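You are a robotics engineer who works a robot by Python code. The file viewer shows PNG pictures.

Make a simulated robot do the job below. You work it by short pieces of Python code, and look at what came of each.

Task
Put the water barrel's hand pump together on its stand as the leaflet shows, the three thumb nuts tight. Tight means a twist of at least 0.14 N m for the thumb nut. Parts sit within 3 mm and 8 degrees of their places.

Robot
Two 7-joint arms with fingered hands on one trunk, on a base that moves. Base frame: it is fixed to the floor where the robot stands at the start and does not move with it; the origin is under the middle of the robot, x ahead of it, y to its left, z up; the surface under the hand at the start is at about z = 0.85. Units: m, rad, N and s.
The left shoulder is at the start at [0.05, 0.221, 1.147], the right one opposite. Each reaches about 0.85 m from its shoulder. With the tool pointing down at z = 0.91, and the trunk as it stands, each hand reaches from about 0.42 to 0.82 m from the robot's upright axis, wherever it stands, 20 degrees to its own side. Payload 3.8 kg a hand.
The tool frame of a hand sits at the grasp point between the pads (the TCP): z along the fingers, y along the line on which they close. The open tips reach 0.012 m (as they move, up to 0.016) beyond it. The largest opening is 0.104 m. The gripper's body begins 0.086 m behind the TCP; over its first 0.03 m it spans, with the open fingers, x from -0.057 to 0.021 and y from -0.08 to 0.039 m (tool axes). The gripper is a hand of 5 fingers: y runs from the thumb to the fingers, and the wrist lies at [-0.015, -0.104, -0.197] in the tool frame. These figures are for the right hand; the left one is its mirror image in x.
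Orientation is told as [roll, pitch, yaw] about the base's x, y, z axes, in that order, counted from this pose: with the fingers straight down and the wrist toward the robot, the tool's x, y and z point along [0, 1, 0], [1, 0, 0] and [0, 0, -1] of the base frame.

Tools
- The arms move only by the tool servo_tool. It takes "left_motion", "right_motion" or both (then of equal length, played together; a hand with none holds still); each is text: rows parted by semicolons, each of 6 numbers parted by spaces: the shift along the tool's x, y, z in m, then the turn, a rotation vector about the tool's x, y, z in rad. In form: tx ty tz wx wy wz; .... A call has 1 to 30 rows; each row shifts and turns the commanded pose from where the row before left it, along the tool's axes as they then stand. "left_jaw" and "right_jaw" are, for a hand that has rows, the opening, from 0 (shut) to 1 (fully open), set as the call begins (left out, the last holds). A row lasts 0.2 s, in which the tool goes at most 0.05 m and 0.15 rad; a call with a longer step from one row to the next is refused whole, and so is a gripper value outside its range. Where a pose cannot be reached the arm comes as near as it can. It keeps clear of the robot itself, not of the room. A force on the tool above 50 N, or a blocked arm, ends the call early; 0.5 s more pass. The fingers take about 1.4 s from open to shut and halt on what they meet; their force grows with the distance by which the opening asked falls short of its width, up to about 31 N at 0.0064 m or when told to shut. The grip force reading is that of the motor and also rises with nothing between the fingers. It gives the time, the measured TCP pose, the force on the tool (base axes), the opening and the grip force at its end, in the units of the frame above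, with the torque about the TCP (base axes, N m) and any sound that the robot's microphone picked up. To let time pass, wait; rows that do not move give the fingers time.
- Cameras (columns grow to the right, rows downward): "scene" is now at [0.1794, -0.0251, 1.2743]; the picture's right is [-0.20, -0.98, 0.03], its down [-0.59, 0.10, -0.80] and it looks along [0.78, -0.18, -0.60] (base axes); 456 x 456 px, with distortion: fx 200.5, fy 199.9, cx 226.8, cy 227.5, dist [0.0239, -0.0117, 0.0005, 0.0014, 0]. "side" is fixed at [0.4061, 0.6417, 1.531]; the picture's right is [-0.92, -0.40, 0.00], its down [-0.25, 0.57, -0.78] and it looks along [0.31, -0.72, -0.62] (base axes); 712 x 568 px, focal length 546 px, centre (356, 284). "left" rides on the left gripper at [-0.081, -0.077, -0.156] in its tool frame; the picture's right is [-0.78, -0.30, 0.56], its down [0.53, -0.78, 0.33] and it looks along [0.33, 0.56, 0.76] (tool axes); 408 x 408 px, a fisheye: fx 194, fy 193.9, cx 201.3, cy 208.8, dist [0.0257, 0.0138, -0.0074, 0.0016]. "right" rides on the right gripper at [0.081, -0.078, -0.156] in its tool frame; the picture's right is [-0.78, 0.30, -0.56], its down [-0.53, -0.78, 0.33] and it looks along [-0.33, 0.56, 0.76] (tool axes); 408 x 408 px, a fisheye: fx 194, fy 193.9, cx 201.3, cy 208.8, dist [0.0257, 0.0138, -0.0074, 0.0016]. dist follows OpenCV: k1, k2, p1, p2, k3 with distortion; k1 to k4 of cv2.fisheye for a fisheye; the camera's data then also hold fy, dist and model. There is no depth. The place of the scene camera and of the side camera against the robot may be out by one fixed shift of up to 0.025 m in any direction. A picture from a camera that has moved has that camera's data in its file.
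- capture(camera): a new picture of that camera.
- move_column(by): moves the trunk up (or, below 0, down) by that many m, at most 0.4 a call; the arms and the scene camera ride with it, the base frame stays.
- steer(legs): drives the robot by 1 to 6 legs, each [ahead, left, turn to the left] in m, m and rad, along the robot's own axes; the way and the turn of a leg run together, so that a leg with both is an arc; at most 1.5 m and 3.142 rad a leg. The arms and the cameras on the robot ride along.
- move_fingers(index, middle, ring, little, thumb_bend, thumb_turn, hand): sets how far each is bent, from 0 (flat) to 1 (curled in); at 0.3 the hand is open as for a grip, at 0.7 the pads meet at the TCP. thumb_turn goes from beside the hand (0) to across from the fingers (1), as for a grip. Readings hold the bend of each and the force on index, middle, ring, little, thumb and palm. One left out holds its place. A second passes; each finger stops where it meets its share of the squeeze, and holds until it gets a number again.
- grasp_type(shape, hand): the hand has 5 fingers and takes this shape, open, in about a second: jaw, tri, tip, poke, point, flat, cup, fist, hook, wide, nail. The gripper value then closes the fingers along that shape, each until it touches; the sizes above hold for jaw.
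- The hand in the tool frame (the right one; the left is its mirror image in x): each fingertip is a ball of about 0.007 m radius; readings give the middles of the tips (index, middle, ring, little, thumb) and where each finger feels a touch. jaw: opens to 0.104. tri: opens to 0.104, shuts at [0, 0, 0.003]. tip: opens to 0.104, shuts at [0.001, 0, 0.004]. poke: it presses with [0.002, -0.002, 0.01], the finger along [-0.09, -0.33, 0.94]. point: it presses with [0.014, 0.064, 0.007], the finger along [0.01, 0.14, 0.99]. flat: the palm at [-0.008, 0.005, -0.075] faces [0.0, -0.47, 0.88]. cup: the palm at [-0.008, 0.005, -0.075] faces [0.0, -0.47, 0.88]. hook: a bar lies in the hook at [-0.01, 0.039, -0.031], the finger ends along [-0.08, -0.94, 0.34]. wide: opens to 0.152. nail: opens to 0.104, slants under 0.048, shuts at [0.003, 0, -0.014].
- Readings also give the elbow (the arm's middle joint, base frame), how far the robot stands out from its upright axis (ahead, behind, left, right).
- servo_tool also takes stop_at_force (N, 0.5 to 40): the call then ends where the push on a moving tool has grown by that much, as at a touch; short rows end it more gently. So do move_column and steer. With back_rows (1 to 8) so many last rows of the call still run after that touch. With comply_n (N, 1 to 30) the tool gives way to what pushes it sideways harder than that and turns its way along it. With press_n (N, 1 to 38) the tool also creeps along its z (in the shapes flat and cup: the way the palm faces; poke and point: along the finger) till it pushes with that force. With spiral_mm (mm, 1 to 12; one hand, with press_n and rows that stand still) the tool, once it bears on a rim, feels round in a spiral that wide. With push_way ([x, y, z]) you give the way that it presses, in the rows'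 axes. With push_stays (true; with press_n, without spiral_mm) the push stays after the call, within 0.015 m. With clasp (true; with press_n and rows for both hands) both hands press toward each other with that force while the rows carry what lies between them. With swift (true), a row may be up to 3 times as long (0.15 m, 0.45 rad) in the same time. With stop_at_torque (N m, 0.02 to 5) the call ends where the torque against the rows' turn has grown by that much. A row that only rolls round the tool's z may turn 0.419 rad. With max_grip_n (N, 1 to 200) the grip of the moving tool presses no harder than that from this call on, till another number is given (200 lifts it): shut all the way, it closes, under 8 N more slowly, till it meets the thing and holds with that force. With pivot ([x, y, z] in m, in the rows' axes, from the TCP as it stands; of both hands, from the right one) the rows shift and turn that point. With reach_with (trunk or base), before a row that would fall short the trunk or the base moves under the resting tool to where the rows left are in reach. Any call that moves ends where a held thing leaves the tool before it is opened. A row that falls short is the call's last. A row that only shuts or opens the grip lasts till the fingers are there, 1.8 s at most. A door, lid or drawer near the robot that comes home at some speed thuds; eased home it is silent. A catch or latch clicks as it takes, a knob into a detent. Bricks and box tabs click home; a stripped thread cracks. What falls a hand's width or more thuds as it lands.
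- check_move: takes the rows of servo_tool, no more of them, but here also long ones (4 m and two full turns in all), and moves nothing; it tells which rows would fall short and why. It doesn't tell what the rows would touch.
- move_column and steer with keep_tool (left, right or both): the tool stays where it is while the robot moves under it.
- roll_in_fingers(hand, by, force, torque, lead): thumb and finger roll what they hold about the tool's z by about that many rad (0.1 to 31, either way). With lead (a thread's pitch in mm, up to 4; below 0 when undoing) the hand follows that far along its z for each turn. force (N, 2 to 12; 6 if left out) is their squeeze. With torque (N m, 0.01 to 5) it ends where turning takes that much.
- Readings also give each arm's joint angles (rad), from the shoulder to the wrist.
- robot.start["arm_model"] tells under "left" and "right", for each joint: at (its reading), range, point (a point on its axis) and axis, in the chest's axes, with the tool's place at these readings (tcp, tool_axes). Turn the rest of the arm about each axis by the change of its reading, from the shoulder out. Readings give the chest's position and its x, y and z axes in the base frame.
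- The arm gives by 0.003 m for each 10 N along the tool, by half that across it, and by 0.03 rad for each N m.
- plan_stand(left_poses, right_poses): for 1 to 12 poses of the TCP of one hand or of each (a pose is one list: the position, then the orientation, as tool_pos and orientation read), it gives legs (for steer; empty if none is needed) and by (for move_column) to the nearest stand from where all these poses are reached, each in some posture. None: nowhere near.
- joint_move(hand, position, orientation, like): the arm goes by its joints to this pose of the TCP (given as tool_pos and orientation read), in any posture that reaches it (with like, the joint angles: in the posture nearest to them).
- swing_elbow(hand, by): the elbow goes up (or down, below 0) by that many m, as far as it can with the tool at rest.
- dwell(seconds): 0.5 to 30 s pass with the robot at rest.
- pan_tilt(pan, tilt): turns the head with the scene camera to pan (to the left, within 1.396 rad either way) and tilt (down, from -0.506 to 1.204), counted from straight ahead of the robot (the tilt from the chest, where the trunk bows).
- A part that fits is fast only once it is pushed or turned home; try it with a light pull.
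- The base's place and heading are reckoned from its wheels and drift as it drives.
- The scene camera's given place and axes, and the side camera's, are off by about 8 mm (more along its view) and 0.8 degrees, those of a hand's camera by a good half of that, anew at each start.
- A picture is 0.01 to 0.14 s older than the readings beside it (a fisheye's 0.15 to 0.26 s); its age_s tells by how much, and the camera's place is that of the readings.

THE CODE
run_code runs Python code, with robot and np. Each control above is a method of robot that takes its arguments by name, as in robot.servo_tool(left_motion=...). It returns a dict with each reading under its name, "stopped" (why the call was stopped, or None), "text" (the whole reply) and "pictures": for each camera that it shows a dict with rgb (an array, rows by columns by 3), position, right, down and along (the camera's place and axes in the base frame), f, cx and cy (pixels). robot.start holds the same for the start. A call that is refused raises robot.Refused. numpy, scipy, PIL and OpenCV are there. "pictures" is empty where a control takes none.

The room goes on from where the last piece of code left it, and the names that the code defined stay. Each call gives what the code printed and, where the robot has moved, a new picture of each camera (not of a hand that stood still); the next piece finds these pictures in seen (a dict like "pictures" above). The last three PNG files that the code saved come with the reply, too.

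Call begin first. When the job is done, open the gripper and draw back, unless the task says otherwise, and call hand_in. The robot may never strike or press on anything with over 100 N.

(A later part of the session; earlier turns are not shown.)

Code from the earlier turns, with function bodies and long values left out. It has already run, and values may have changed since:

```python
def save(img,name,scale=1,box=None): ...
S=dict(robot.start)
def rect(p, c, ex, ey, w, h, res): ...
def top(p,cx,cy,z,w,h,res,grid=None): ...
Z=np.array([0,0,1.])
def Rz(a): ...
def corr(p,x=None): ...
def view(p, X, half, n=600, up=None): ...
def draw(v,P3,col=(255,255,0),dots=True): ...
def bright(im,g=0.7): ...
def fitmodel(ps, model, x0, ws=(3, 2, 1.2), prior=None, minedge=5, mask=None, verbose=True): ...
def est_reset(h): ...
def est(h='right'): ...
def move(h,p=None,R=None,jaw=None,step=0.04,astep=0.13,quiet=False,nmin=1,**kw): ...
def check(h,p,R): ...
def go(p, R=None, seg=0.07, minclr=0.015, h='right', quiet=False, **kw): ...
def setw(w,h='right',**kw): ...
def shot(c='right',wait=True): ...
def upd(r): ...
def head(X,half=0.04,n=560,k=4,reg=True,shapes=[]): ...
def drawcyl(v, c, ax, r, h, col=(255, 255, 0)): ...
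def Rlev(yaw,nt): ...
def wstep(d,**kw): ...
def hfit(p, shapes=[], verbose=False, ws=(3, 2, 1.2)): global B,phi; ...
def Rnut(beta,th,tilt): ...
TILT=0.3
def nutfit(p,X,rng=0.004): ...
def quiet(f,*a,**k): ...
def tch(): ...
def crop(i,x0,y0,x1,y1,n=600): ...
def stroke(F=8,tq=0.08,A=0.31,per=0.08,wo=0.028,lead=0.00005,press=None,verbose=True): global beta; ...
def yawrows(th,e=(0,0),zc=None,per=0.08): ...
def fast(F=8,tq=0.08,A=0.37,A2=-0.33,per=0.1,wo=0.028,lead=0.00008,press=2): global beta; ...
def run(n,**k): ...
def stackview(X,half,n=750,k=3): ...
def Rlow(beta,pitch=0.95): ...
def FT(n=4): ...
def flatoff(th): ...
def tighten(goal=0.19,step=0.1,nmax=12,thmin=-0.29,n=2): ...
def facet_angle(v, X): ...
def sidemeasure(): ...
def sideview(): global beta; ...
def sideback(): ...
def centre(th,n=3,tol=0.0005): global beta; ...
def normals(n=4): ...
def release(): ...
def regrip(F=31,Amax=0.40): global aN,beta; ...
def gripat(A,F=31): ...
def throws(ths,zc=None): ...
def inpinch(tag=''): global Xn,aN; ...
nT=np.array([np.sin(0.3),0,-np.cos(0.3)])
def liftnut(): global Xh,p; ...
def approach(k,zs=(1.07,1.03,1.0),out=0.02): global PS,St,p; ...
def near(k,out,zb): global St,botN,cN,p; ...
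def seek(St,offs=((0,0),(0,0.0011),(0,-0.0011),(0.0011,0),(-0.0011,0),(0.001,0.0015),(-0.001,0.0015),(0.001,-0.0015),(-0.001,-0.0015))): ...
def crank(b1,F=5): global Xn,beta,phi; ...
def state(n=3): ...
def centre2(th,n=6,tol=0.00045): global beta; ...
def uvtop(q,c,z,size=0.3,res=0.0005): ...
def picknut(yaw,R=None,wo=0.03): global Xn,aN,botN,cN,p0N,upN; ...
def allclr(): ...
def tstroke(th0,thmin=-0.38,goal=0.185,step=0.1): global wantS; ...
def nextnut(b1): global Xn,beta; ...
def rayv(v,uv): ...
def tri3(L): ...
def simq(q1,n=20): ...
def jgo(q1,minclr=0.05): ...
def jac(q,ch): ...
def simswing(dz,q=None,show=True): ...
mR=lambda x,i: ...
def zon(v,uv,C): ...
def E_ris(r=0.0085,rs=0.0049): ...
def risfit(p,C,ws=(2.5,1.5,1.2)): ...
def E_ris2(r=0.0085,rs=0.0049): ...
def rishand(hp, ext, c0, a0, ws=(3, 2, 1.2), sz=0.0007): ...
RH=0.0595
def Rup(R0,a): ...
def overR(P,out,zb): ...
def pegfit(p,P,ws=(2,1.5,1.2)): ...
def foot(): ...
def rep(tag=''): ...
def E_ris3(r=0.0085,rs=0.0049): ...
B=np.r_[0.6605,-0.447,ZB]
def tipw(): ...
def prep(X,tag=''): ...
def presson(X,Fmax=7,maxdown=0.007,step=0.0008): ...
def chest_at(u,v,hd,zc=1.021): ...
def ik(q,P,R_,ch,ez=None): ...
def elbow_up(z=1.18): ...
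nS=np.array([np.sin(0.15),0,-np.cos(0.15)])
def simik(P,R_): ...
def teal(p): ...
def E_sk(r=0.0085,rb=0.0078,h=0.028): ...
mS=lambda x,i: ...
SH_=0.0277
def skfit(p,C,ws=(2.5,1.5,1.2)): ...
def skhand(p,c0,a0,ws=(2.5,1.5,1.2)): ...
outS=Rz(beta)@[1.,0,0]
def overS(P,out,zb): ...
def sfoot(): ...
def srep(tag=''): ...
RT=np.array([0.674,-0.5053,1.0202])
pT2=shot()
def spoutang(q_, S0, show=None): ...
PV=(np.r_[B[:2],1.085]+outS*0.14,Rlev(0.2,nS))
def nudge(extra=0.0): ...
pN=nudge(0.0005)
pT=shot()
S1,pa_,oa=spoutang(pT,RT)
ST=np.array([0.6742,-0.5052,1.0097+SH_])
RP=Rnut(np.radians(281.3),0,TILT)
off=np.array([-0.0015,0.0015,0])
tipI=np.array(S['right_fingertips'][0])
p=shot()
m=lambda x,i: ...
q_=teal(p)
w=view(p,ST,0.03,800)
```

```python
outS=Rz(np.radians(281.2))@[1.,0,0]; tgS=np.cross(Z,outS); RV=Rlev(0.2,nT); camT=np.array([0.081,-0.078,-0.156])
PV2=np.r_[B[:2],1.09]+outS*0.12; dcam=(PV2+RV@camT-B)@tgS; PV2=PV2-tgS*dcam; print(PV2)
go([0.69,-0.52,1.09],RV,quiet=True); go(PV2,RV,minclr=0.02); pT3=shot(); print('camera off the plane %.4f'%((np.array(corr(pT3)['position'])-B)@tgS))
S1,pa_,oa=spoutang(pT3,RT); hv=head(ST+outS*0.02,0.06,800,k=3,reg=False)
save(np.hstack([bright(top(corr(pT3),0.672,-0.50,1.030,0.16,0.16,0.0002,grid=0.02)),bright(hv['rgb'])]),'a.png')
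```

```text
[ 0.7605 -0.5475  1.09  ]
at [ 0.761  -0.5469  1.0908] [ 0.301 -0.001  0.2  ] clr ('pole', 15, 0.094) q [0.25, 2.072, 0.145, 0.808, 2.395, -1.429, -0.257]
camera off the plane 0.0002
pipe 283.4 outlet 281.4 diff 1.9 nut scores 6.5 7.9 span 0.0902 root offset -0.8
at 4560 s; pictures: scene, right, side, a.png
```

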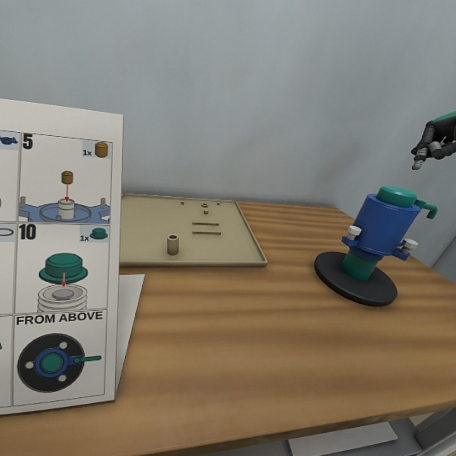

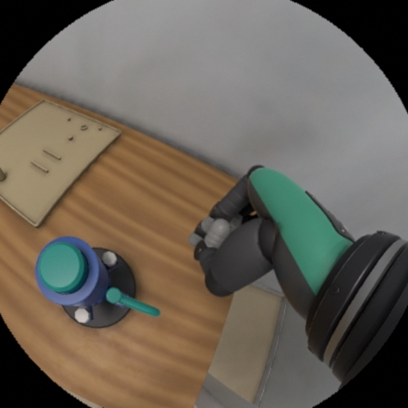

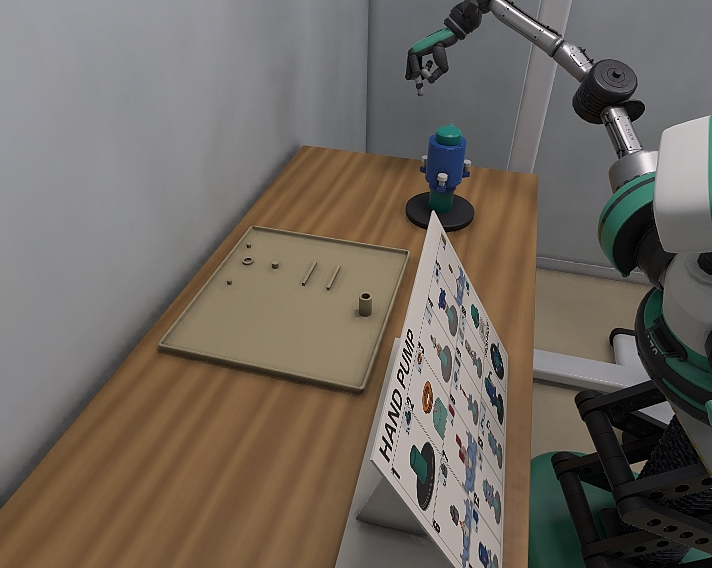

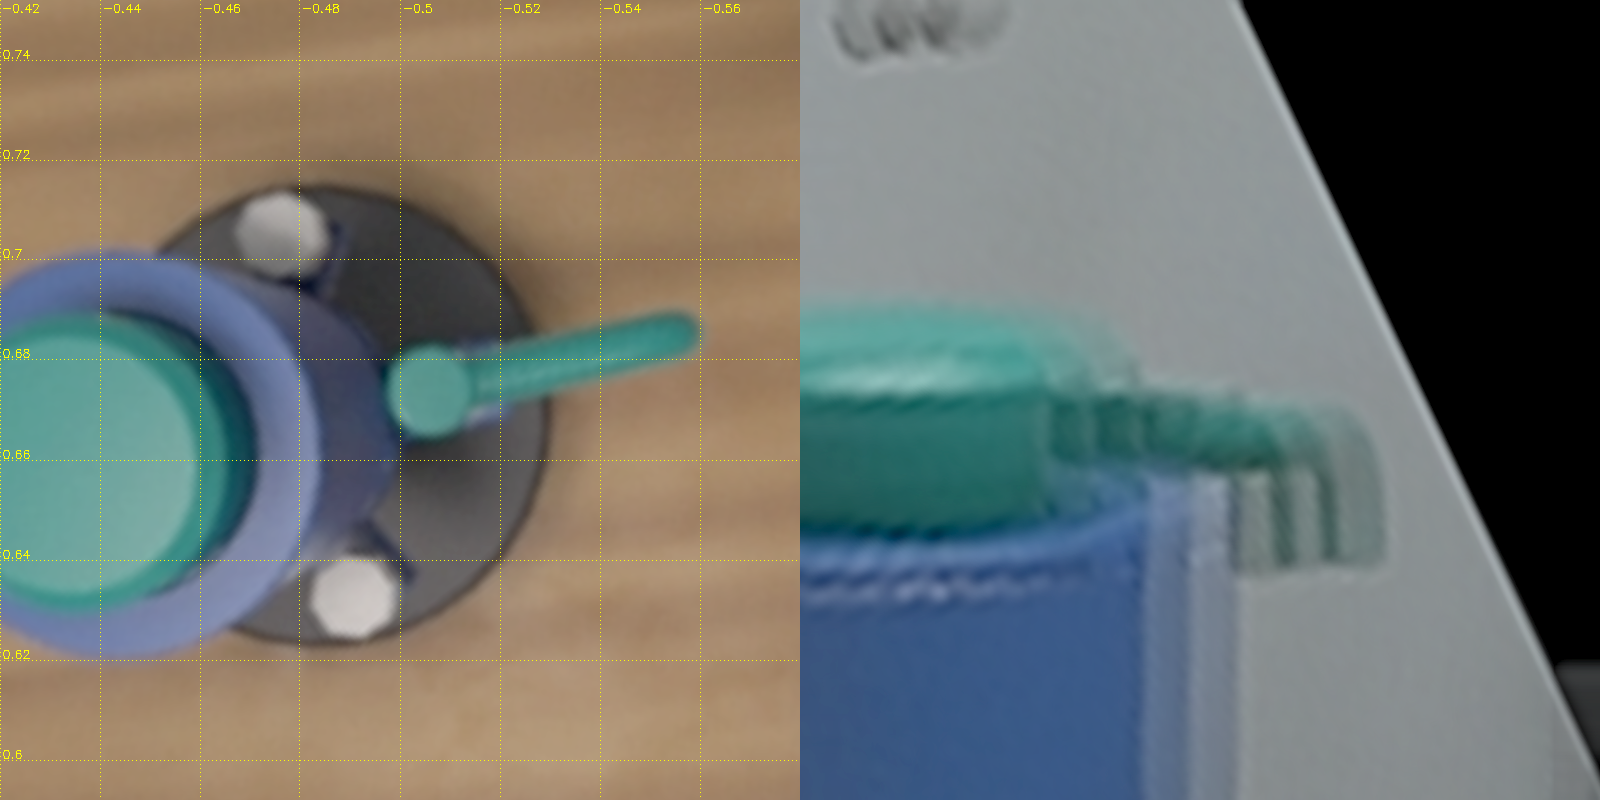

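```python
go(ST+off+[0,0,0.007+0.025]-RP@tipI,RP,stop_at_force=2,quiet=True); tipI=np.array(S['right_fingertips'][0])
move('right',ST+off+outS*0.001+[0,0,0.007+0.0055]-RP@tipI,RP,step=0.003,stop_at_force=1.2,quiet=True); prep(ST)
presson(ST,Fmax=0.8,maxdown=0.002,step=0.0006)
p=shot(); w=view(p,ST-[0,0,0.01],0.03,800); w['rgb']=bright(w['rgb']); w1=w['rgb']
r=quiet(wstep,[-outS*0.0005]*3); prep(ST,r.get('heard',''))
p=shot(); w=view(p,ST-[0,0,0.01],0.03,800); w['rgb']=bright(w['rgb']); save(np.hstack([w1,w['rgb']]),'a.png')
sc=shot('scene',False); save(bright(view(sc,ST+outS*0.02,0.06,800)['rgb']),'b.png')
```

```text
tip r -0.3 t -2.5 gap 5.0 Fr -0.4 Ft 0.3 Fz -0.0 ff 0.0 None 
 tip r -0.0 t -2.3 gap 3.9 Fr 0.2 Ft 0.4 Fz 0.0 ff 0.0 None 
 tip r 0.2 t -2.2 gap 3.1 Fr -0.5 Ft -0.1 Fz -0.3 ff 0.1 None 
 tip r 0.2 t -2.2 gap 2.5 Fr 0.1 Ft -0.3 Fz -0.3 ff 0.1 None 
 tip r 0.6 t -2.5 gap 1.9 Fr -0.2 Ft 0.1 Fz 0.8 ff 0.8 [ 2.9 -2.6 -8.4] 
 tip r -1.3 t -2.5 gap 2.6 Fr -0.2 Ft 0.0 Fz -0.0 ff 0.3 [ 3.  -3.6 -8.8]
at 4574 s; pictures: scene, right, side, a.png, b.png
```

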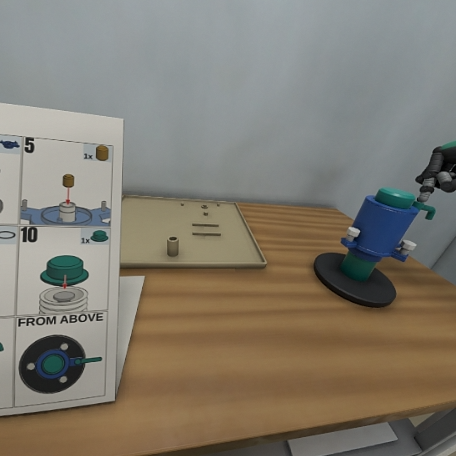

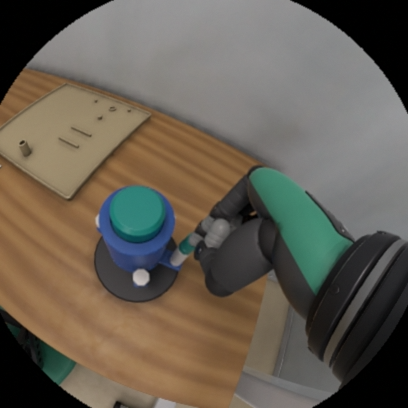

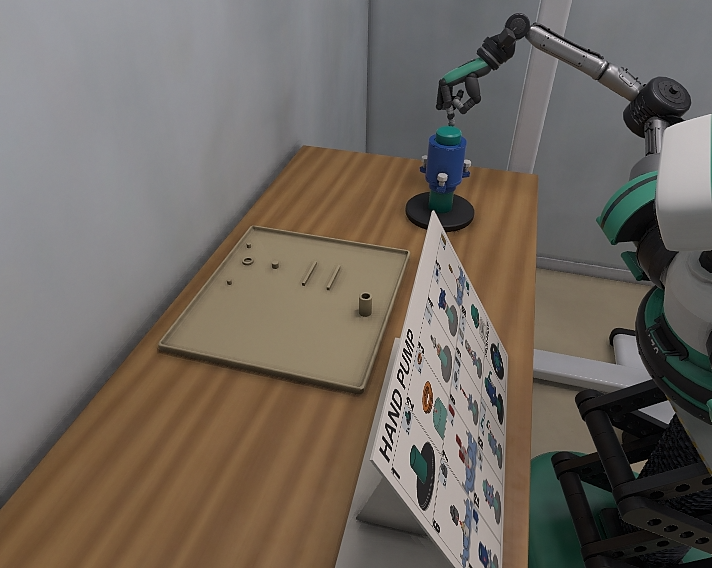

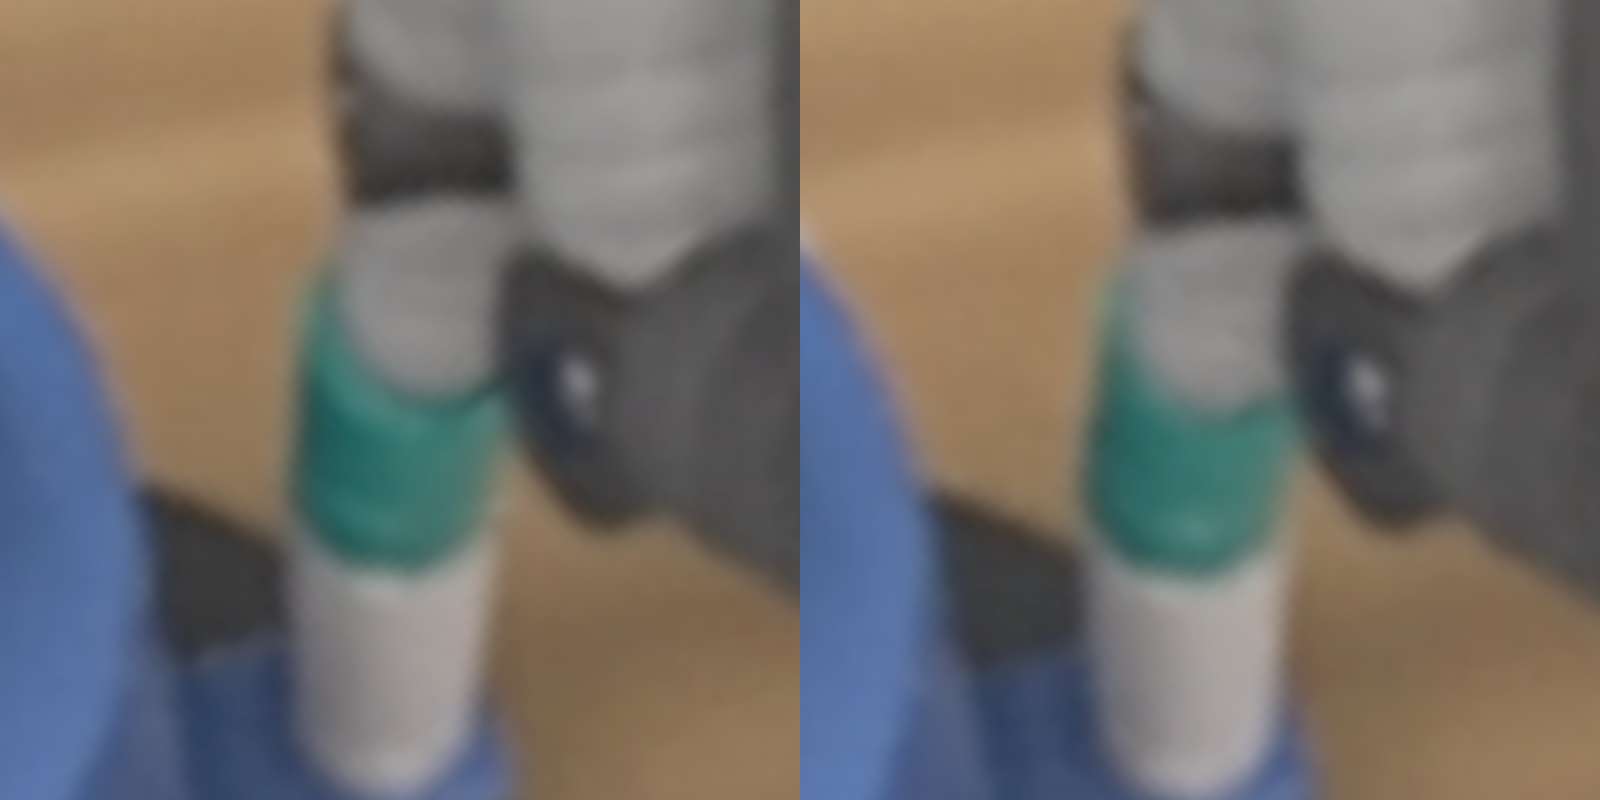

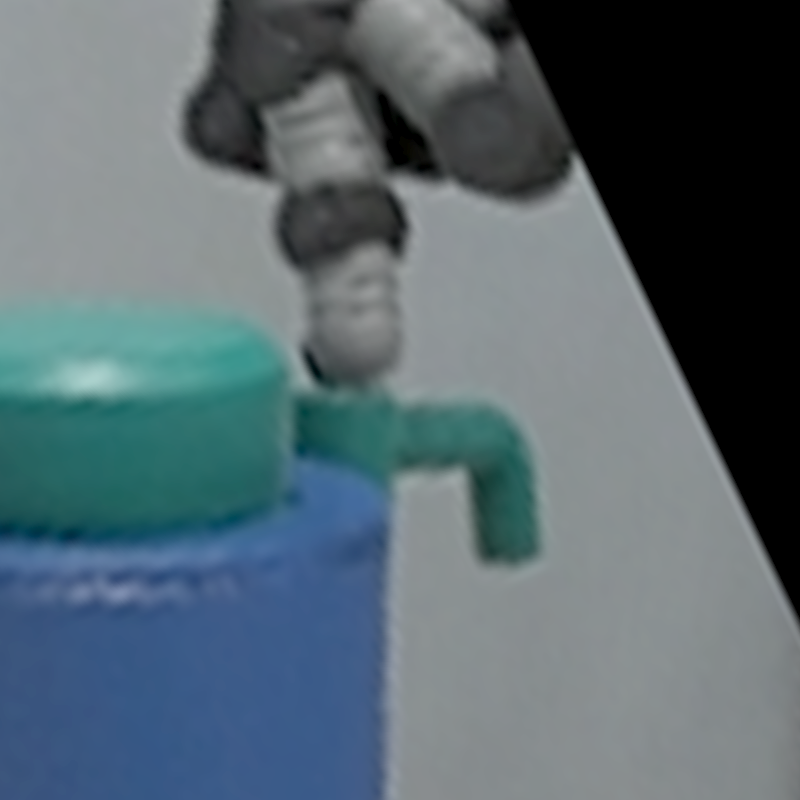

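```python
quiet(wstep,[[0,0,0.001],-outS*0.001,-outS*0.001]); prep(ST)
presson(ST,Fmax=8.5,maxdown=0.007,step=0.0006)
p=shot(); w=view(p,ST-[0,0,0.01],0.03,800); sc=shot('scene',False); save(np.hstack([bright(w['rgb']),bright(view(sc,ST+outS*0.02,0.06,800)['rgb'])]),'a.png')
```

```text
tip r -2.7 t -1.3 gap 3.2 Fr 0.2 Ft -0.2 Fz -0.0 ff 0.0 None 
 tip r -2.7 t -1.3 gap 2.6 Fr -0.1 Ft -0.3 Fz 0.5 ff 0.1 None 
 tip r -3.2 t -3.7 gap 1.5 Fr -0.3 Ft 0.3 Fz 0.3 ff 0.6 [ 3.3 -3.3 -7.5] 
 tip r -2.6 t -1.7 gap 0.2 Fr 0.2 Ft -0.8 Fz 0.7 ff 0.7 [ 4.6 -3.5 -7.1] 
 tip r -2.4 t -2.0 gap 0.1 Fr -0.1 Ft 0.1 Fz 0.6 ff 0.8 [ 3.2 -2.8 -7.2] 
 tip r -2.4 t -2.4 gap -0.1 Fr -0.3 Ft 0.0 Fz 0.7 ff 0.6 [ 3.  -2.2 -6.7] 
 tip r -2.8 t 1.1 gap -1.2 Fr 0.1 Ft -0.2 Fz 1.2 ff 2.1 [ 1.8 -3.4 -8.6] 
HEARD snap tip r -1.8 t -2.0 gap -0.6 Fr 1.0 Ft 0.5 Fz 2.9 ff 2.7 [ 2.1 -2.3 -7.5]
at 4584 s; pictures: scene, side, a.png
```

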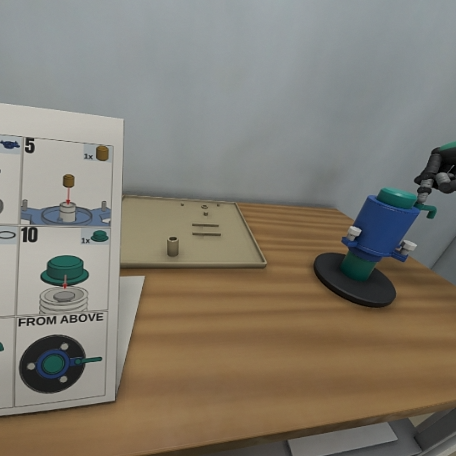

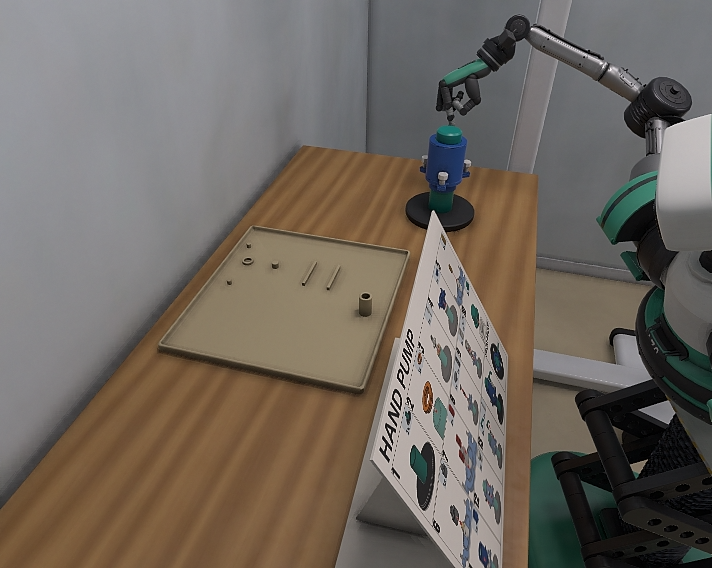

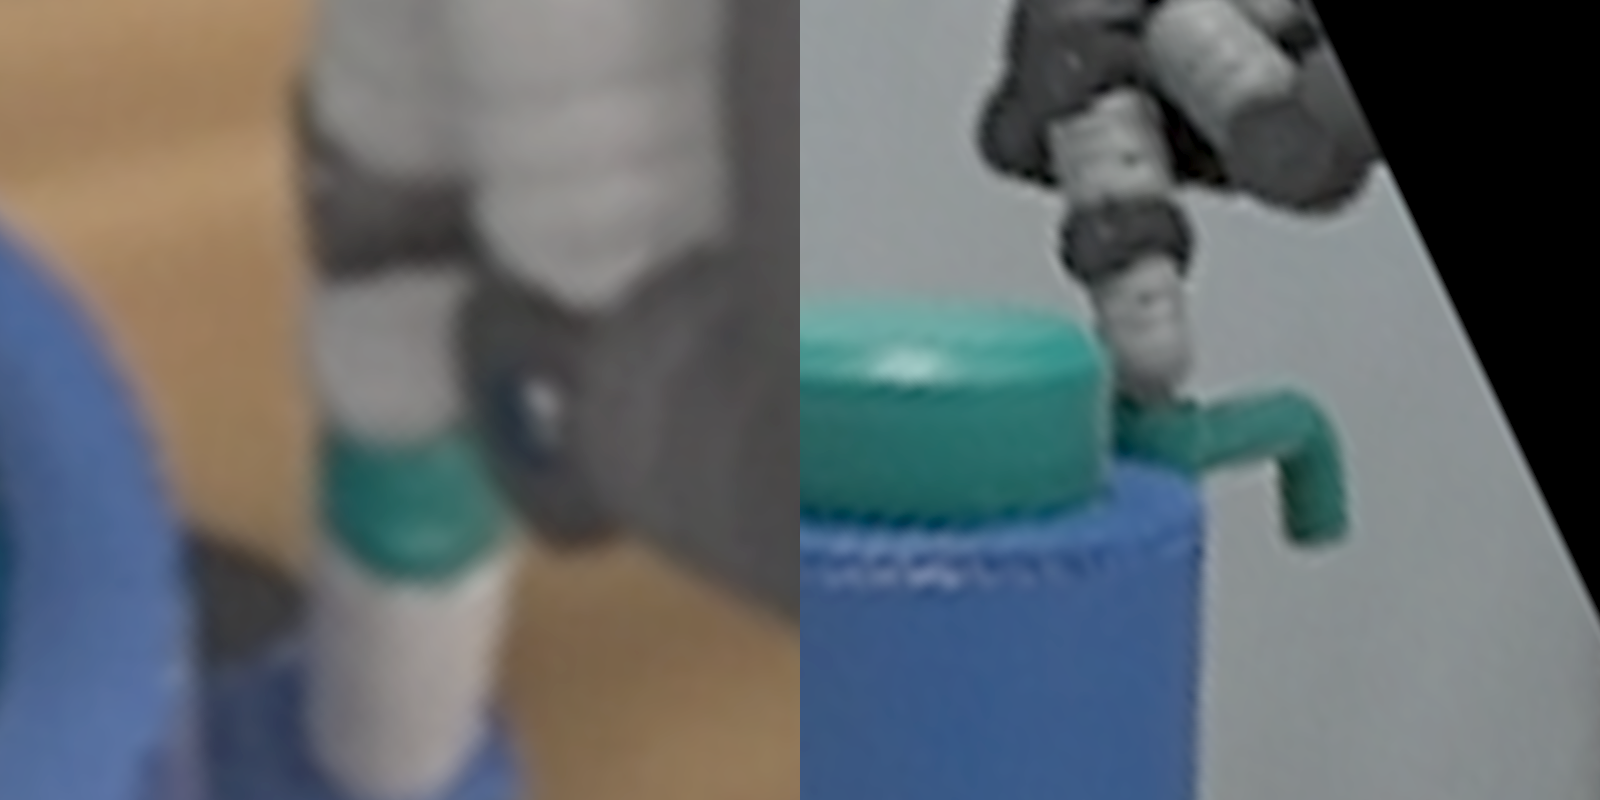

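```python
r=wstep([[0,0,0.002]]*6+[[0,0,0.005]]*4); print(r.get('heard'))
go([0.69,-0.52,1.09],RV,quiet=True); go(PV2,RV,minclr=0.02); pT3=shot(); S1,pa_,oa=spoutang(pT3,RT)
im1=bright(top(corr(pT3),0.672,-0.50,1.030,0.16,0.16,0.0002,grid=0.02))
sc=shot('scene',False); im2=bright(view(sc,np.r_[B[:2],0.965]+outS*0.02,0.125,800)['rgb'])
save(np.hstack([im1,im2]),'a.png')
for P,R_ in ((np.r_[B[:2],1.0]+outS*0.165-tgS*0.02,Rlev(0.0,nS)),(np.r_[B[:2],0.94]+outS*0.13-tgS*0.10,Rlev(-0.3,nS))): print(check('right',P,R_)[:100]); simik(P,R_)
```

```text
None
at [ 0.7599 -0.5484  1.0899] [ 0.3   -0.003  0.201] clr ('pole', 15, 0.093) q [0.255, 2.046, 0.175, 0.819, 2.353, -1.433, -0.25]
pipe 284.2 outlet 281.8 diff 2.4 nut scores 6.5 8.1 span 0.0902 root offset -1.0
every row is in reach
[ 1.28  2.14 -0.8   1.5   2.04 -1.18 -0.02] 0.0000 [ 0.2551 -0.6086  1.1028] {'board': 0.321, 'table': 0.188, 'wall': 0.38, 'pump': 0.164, 'core': 0.114}
every row is in reach
[ 1.39  2.54 -1.08  2.03  1.93 -0.89  0.4 ] 0.0000 [ 0.1463 -0.5808  1.128 ] {'board': 0.321, 'table': 0.179, 'wall': 0.471, 'pump': 0.123, 'core': 0.091}
at 4590 s; pictures: scene, right, side, a.png
```

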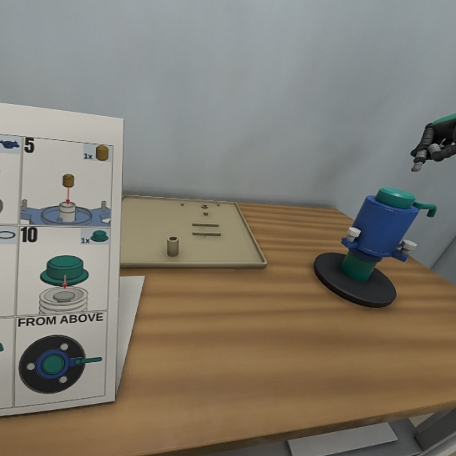

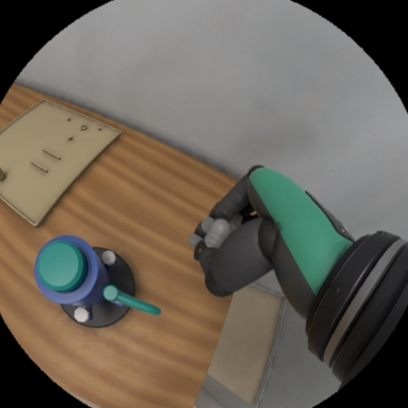

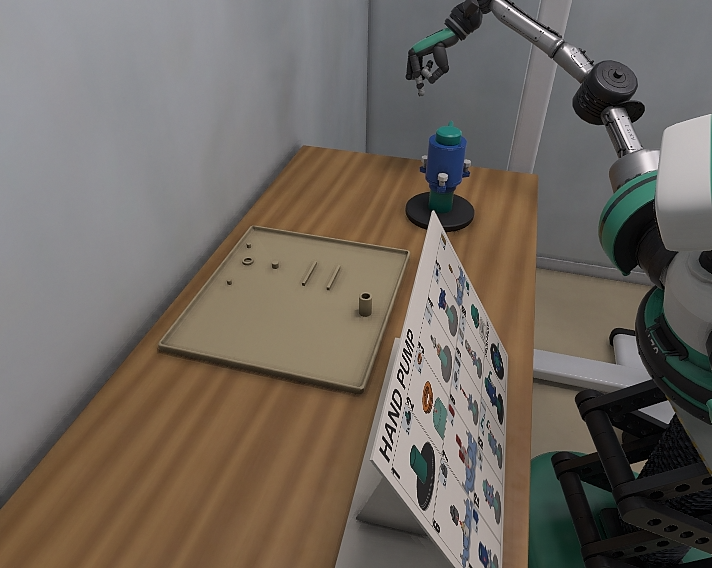

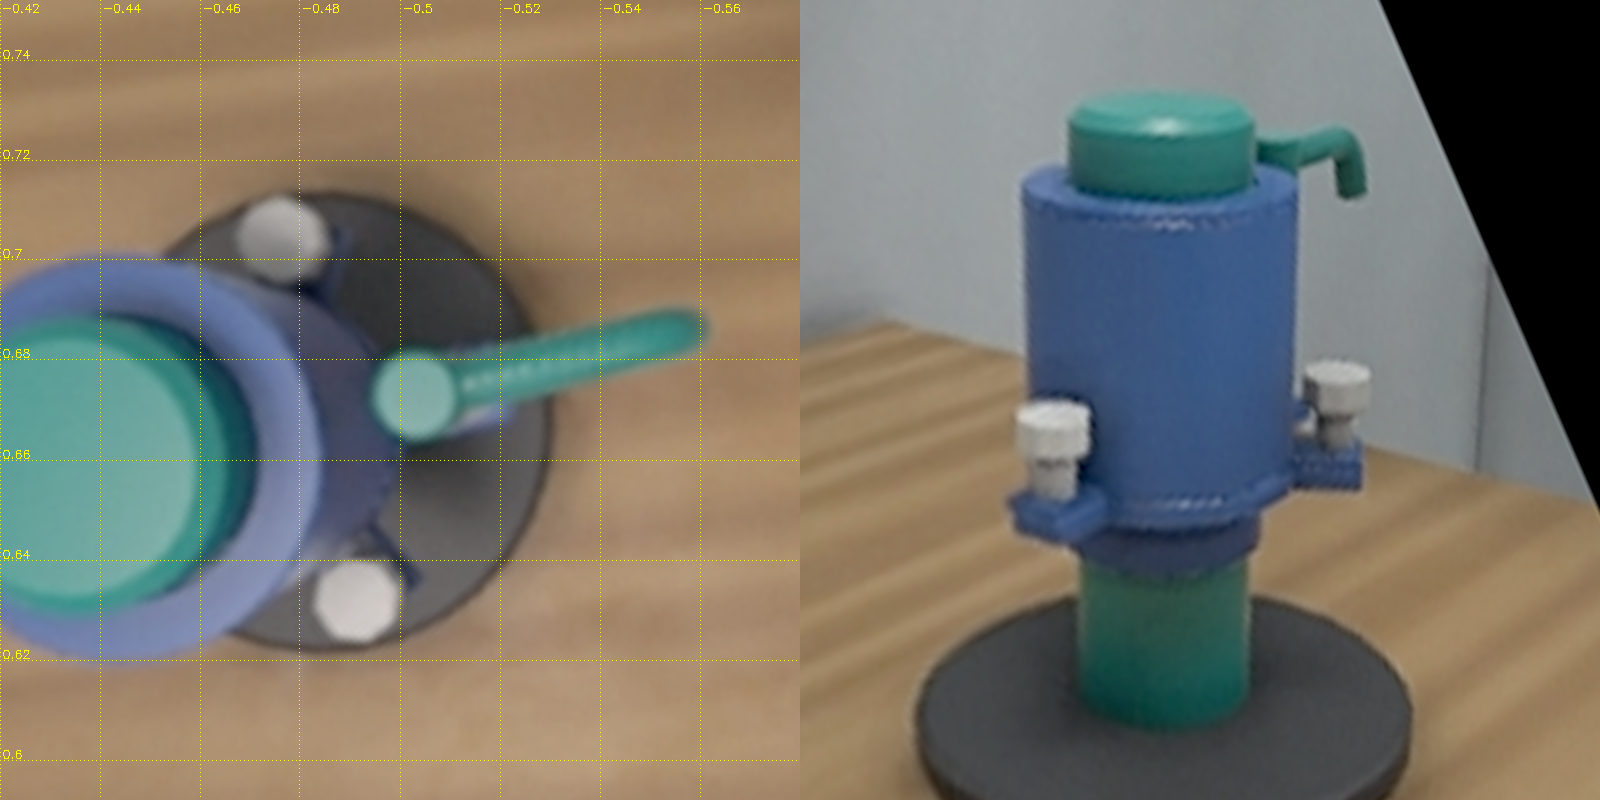

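```python
P1=np.r_[B[:2],1.09]+outS*0.125-tgS*0.08; P2_=np.r_[B[:2],0.935]+outS*0.125-tgS*0.10
go(P1,Rlev(-0.15,nS),minclr=0.02); go(np.r_[P2_[:2],1.0],Rlev(-0.3,nS),minclr=0.02,stop_at_force=3); pE1=shot(); go(P2_,Rlev(-0.3,nS),minclr=0.02,stop_at_force=3); allclr(); pE2=shot()
Xv=np.r_[RT[:2],1.0]+outS*0.015; v=stackview(Xv,0.07,1000); print(v['position']); v0=dict(v,rgb=v['rgb'].copy())
drawcyl(v0,np.r_[RT[:2],1.0097],Z,0.0085,RH); drawcyl(v0,np.r_[RT[:2],1.0097+SH_],Z,0.0080,SH_,(255,0,0)); draw(v0,[np.r_[RT[:2],1.030]+Rz(np.radians(284))@[t,0,0] for t in np.linspace(0,0.045,10)],(255,0,0))
save(np.hstack([v['rgb'],v0['rgb']]),'a.png')
```

```text
at [ 0.6057 -0.5837  1.0896] [ 0.151  0.    -0.148] clr ('pole', 15, 0.069) q [1.316, 2.32, -0.607, 1.63, 2.042, -1.361, 0.227]
at [ 0.5861 -0.5874  1.0002] [ 0.148 -0.005 -0.295] clr ('pole', 15, 0.093) q [1.639, 2.379, -0.93, 1.948, 1.791, -1.267, 0.456]
at [ 0.5886 -0.5867  0.9352] [ 0.147  0.    -0.301] clr ('core', 17, 0.084) q [1.669, 2.421, -1.131, 2.046, 1.707, -1.103, 0.482]
{'board': (0, 0.318), 'table': (16, 0.173), 'wall': (19, 0.468), 'pole': (18, 0.099), 'pump': (17, 0.115), 'core': (17, 0.084), 'holder': (0, 0.467), 'outlet': (17, 0.126)}
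elev 33.57196596832656
[ 0.5292 -0.5139  1.0981]
at 4603 s; pictures: scene, right, side, a.png
```

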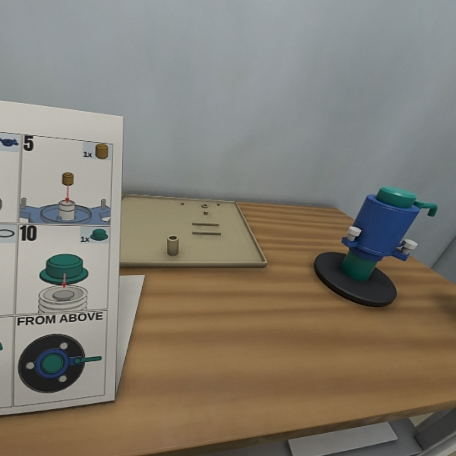

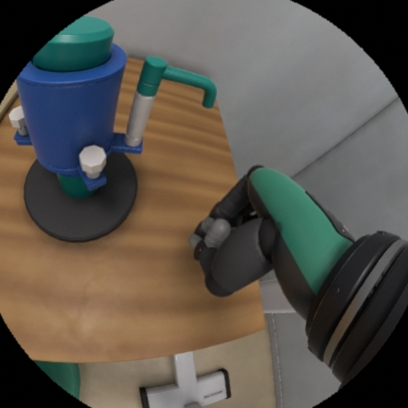

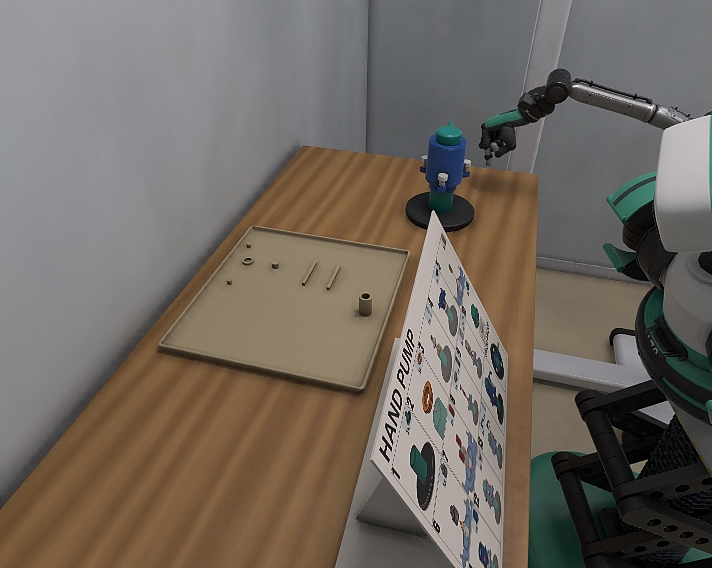

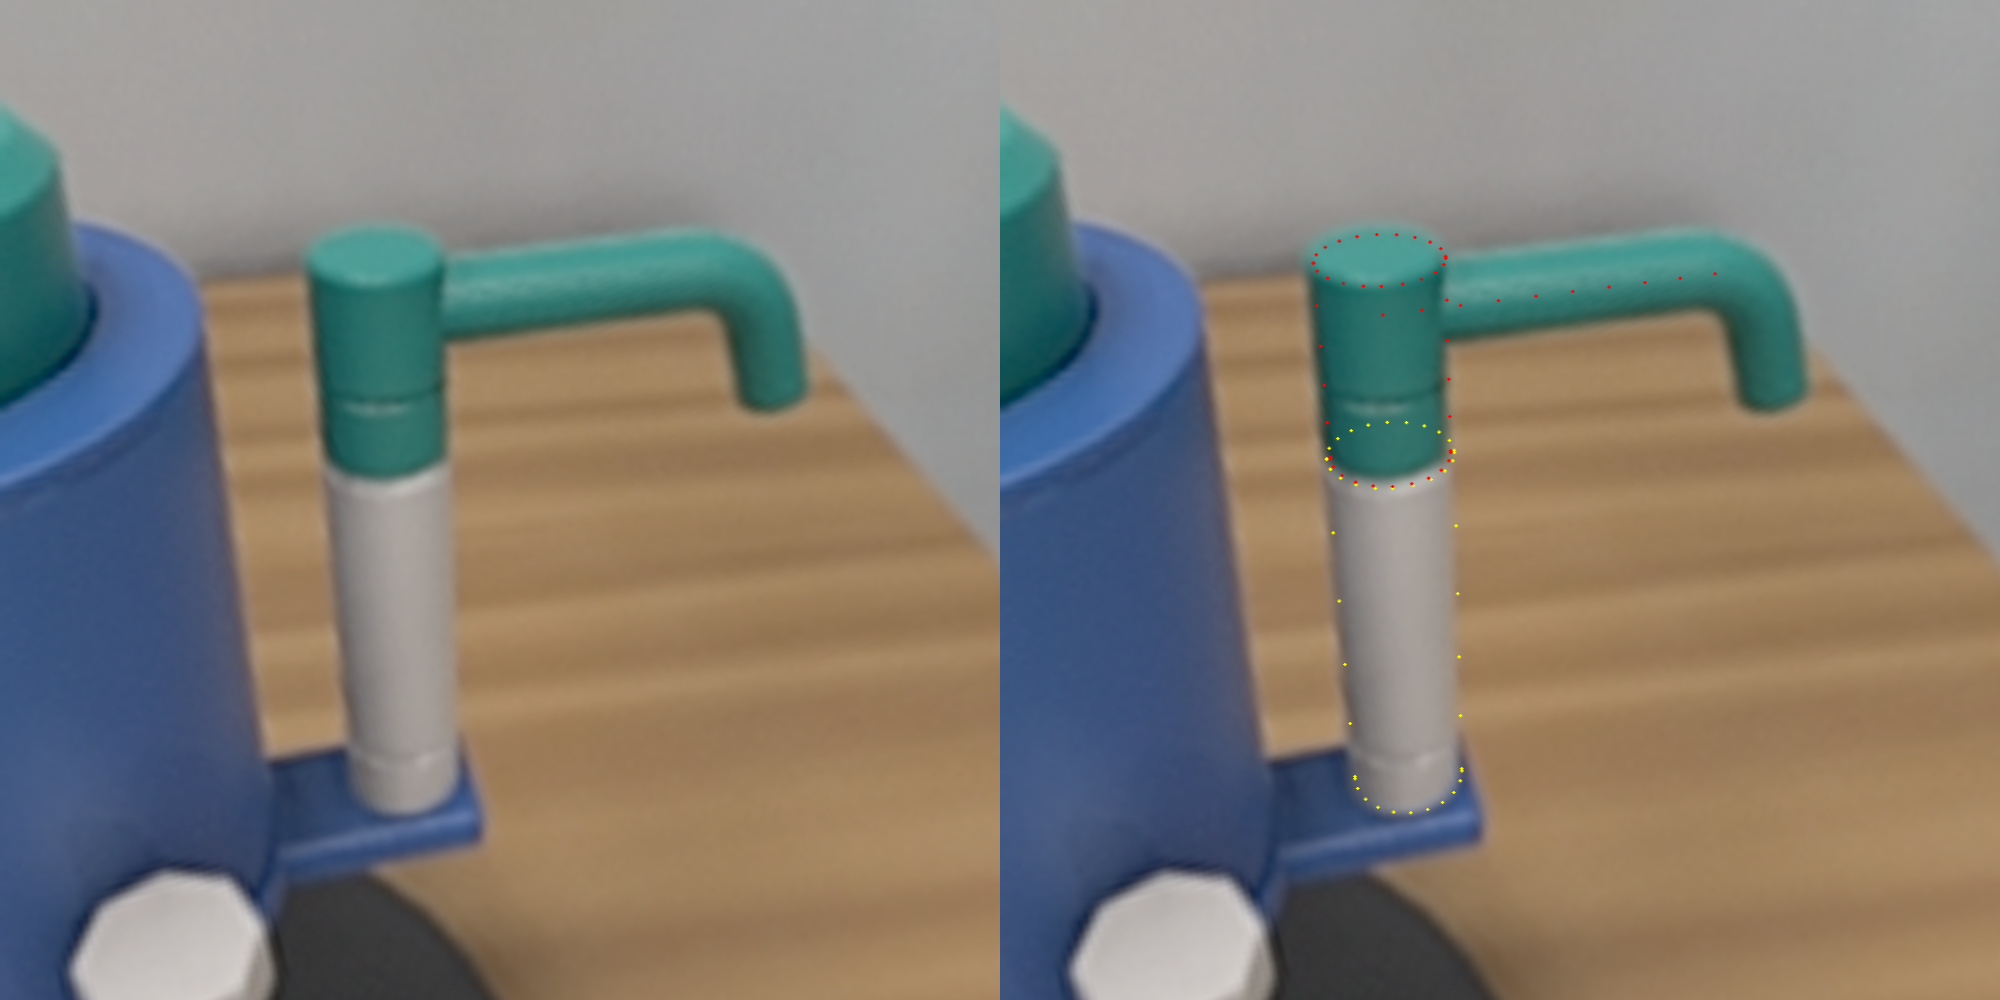

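```python
import linecache,re
keys=sorted([k for k in linecache.cache if re.fullmatch(r'code\d+',k)],key=lambda k:int(k[4:])); print(len(keys),keys[:3],keys[-1])
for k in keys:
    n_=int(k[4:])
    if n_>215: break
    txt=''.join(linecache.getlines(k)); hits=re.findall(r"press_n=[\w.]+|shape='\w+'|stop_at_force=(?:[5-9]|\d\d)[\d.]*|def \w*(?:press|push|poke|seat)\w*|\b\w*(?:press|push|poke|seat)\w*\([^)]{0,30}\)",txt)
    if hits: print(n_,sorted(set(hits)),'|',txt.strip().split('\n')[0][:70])
```

```text
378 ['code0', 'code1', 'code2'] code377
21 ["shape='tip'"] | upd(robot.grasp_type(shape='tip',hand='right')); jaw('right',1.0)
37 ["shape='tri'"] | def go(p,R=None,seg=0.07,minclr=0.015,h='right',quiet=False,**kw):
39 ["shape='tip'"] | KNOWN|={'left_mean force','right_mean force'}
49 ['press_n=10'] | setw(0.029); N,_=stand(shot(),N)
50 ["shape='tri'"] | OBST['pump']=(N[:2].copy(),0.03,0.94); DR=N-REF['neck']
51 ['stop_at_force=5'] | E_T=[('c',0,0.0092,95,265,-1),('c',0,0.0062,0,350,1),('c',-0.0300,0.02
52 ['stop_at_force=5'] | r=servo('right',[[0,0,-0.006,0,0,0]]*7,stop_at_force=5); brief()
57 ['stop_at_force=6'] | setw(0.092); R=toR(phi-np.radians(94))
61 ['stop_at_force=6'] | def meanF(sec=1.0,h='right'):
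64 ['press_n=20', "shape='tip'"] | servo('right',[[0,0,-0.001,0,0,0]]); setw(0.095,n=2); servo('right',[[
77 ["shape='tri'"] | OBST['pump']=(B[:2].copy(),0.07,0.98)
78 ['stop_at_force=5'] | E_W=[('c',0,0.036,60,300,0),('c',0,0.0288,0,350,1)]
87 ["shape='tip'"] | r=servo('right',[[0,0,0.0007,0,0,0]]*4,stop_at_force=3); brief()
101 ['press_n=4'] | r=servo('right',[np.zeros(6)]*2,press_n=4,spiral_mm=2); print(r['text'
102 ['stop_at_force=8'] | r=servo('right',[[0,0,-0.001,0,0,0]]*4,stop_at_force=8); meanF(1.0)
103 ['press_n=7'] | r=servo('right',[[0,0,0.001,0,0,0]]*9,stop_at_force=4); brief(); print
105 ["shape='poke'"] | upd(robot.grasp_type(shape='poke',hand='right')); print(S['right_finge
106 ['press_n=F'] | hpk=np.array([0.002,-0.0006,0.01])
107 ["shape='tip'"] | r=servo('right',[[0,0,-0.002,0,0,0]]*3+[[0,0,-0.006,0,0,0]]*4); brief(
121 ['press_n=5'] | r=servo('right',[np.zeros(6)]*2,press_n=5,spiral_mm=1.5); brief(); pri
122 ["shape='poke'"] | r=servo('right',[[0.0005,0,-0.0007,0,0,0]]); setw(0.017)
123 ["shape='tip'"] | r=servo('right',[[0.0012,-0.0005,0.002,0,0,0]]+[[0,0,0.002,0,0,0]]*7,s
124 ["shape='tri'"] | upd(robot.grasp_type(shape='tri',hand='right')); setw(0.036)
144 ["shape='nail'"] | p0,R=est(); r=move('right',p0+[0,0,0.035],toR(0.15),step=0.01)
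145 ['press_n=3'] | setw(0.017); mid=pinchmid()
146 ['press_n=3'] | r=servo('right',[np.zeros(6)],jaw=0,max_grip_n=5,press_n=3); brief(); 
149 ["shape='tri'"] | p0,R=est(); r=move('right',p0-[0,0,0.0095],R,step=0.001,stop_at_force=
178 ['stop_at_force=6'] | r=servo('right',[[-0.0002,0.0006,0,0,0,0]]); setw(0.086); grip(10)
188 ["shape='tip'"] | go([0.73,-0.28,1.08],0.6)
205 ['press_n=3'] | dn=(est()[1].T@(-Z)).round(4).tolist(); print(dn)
at 4603 s; pictures: none, as the robot has not moved
```

```python
go(np.r_[P2_[:2],1.0],Rlev(-0.3,nS),minclr=0.02,quiet=True); go(P1,Rlev(-0.15,nS),minclr=0.02,quiet=True); elbow_up(1.14)
RB=Rlev(0.05,nT); go([0.66,-0.49,1.11],RB,minclr=0.02); p=shot(); phi=np.radians(281.8); m,x=hfit(p,verbose=True); print(B,np.degrees(phi))
BT=np.r_[B[:2],1.057]; tipI=np.array(S['right_fingertips'][0]); off=np.array([-0.0025,0.0025,0])
go(BT+off+[0,0,0.007+0.02]-RB@tipI,RB,minclr=0.02,stop_at_force=2)
move('right',BT+off+[0,0,0.007+0.006]-RB@tipI,RB,step=0.003,stop_at_force=1.2,quiet=True); prep(BT)
presson(BT,Fmax=7.5,maxdown=0.006,step=0.0006)
sd=shot('side',False); sc=shot('scene',False); save(np.hstack([bright(view(q_,B+[0,0,0.05],0.1,700)['rgb']) for q_ in (sd,sc)]),'a.png')
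```

```text
right q [1.288, 2.334, -0.6, 1.625, 2.061, -1.349, 0.225] elbow uv [ 0.115 -0.616] z 1.132 clr ('pole', 15, 0.082) chest z 1.0167
at [ 0.6606 -0.4894  1.1108] [0.301 0.001 0.047] clr ('pole', 15, 0.102) q [1.07, 2.14, -0.337, 1.531, 2.166, -1.353, 0.258]
fit [ 0.6602 -0.4446  4.9372] n 41 med 0.23
[ 0.6602 -0.4446  0.9508] 282.88087267747034
at [ 0.6571 -0.4456  1.0853] [ 0.301 -0.002  0.049] clr ('core', 16, 0.125) q [1.105, 2.168, -0.387, 1.707, 2.154, -1.246, 0.374]
 tip r -3.4 t -1.7 gap 6.2 Fr -0.4 Ft 0.2 Fz 0.2 ff 0.0 None 
 tip r -3.5 t -1.8 gap 5.6 Fr -0.0 Ft -0.1 Fz 0.2 ff 0.0 None 
 tip r -3.5 t -1.8 gap 4.6 Fr -0.1 Ft -0.0 Fz -0.4 ff 0.0 None 
 tip r -3.2 t -1.9 gap 3.9 Fr 0.2 Ft -0.2 Fz 0.2 ff 0.0 None 
 tip r -3.2 t -1.9 gap 3.3 Fr -0.2 Ft -0.0 Fz -0.2 ff 0.1 None 
 tip r -3.2 t -2.0 gap 2.4 Fr -0.1 Ft 0.2 Fz -0.1 ff 0.0 None 
 tip r -3.2 t -2.0 gap 1.8 Fr 0.2 Ft 0.4 Fz -0.3 ff 0.0 None 
 tip r -3.2 t -2.0 gap 1.2 Fr 0.0 Ft 0.1 Fz -0.2 ff 0.0 None 
 tip r -3.2 t -1.9 gap 0.8 Fr -0.2 Ft 0.0 Fz -0.1 ff 0.1 None 
 tip r -2.8 t -2.6 gap 0.2 Fr -0.0 Ft 0.8 Fz 1.2 ff 2.0 [ 2.2 -2.5 -9.3] 
 tip r -3.1 t -2.2 gap -1.2 Fr -0.3 Ft -0.7 Fz 2.4 ff 2.8 [ 1.7 -2.9 -7.1] 
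 tip r -3.1 t -2.2 gap -1.5 Fr -0.1 Ft -0.8 Fz 4.6 ff 4.2 [ 2.8 -2.9 -6.7] 
 tip r -3.3 t -5.1 gap 1.5 Fr 0.0 Ft -0.6 Fz 4.7 ff 4.5 [ 2.3 -3.5 -8.6] 
 tip r -3.3 t -5.0 gap 1.0 Fr -0.2 Ft -0.3 Fz 4.7 ff 4.3 [ 3.2 -3.5 -8.9] 
 tip r -2.1 t -2.8 gap -0.5 Fr -0.6 Ft -0.5 Fz 7.9 ff 8.3 [ 1.2 -2.5 -7.9]
at 4628 s; pictures: scene, right, side, a.png
```

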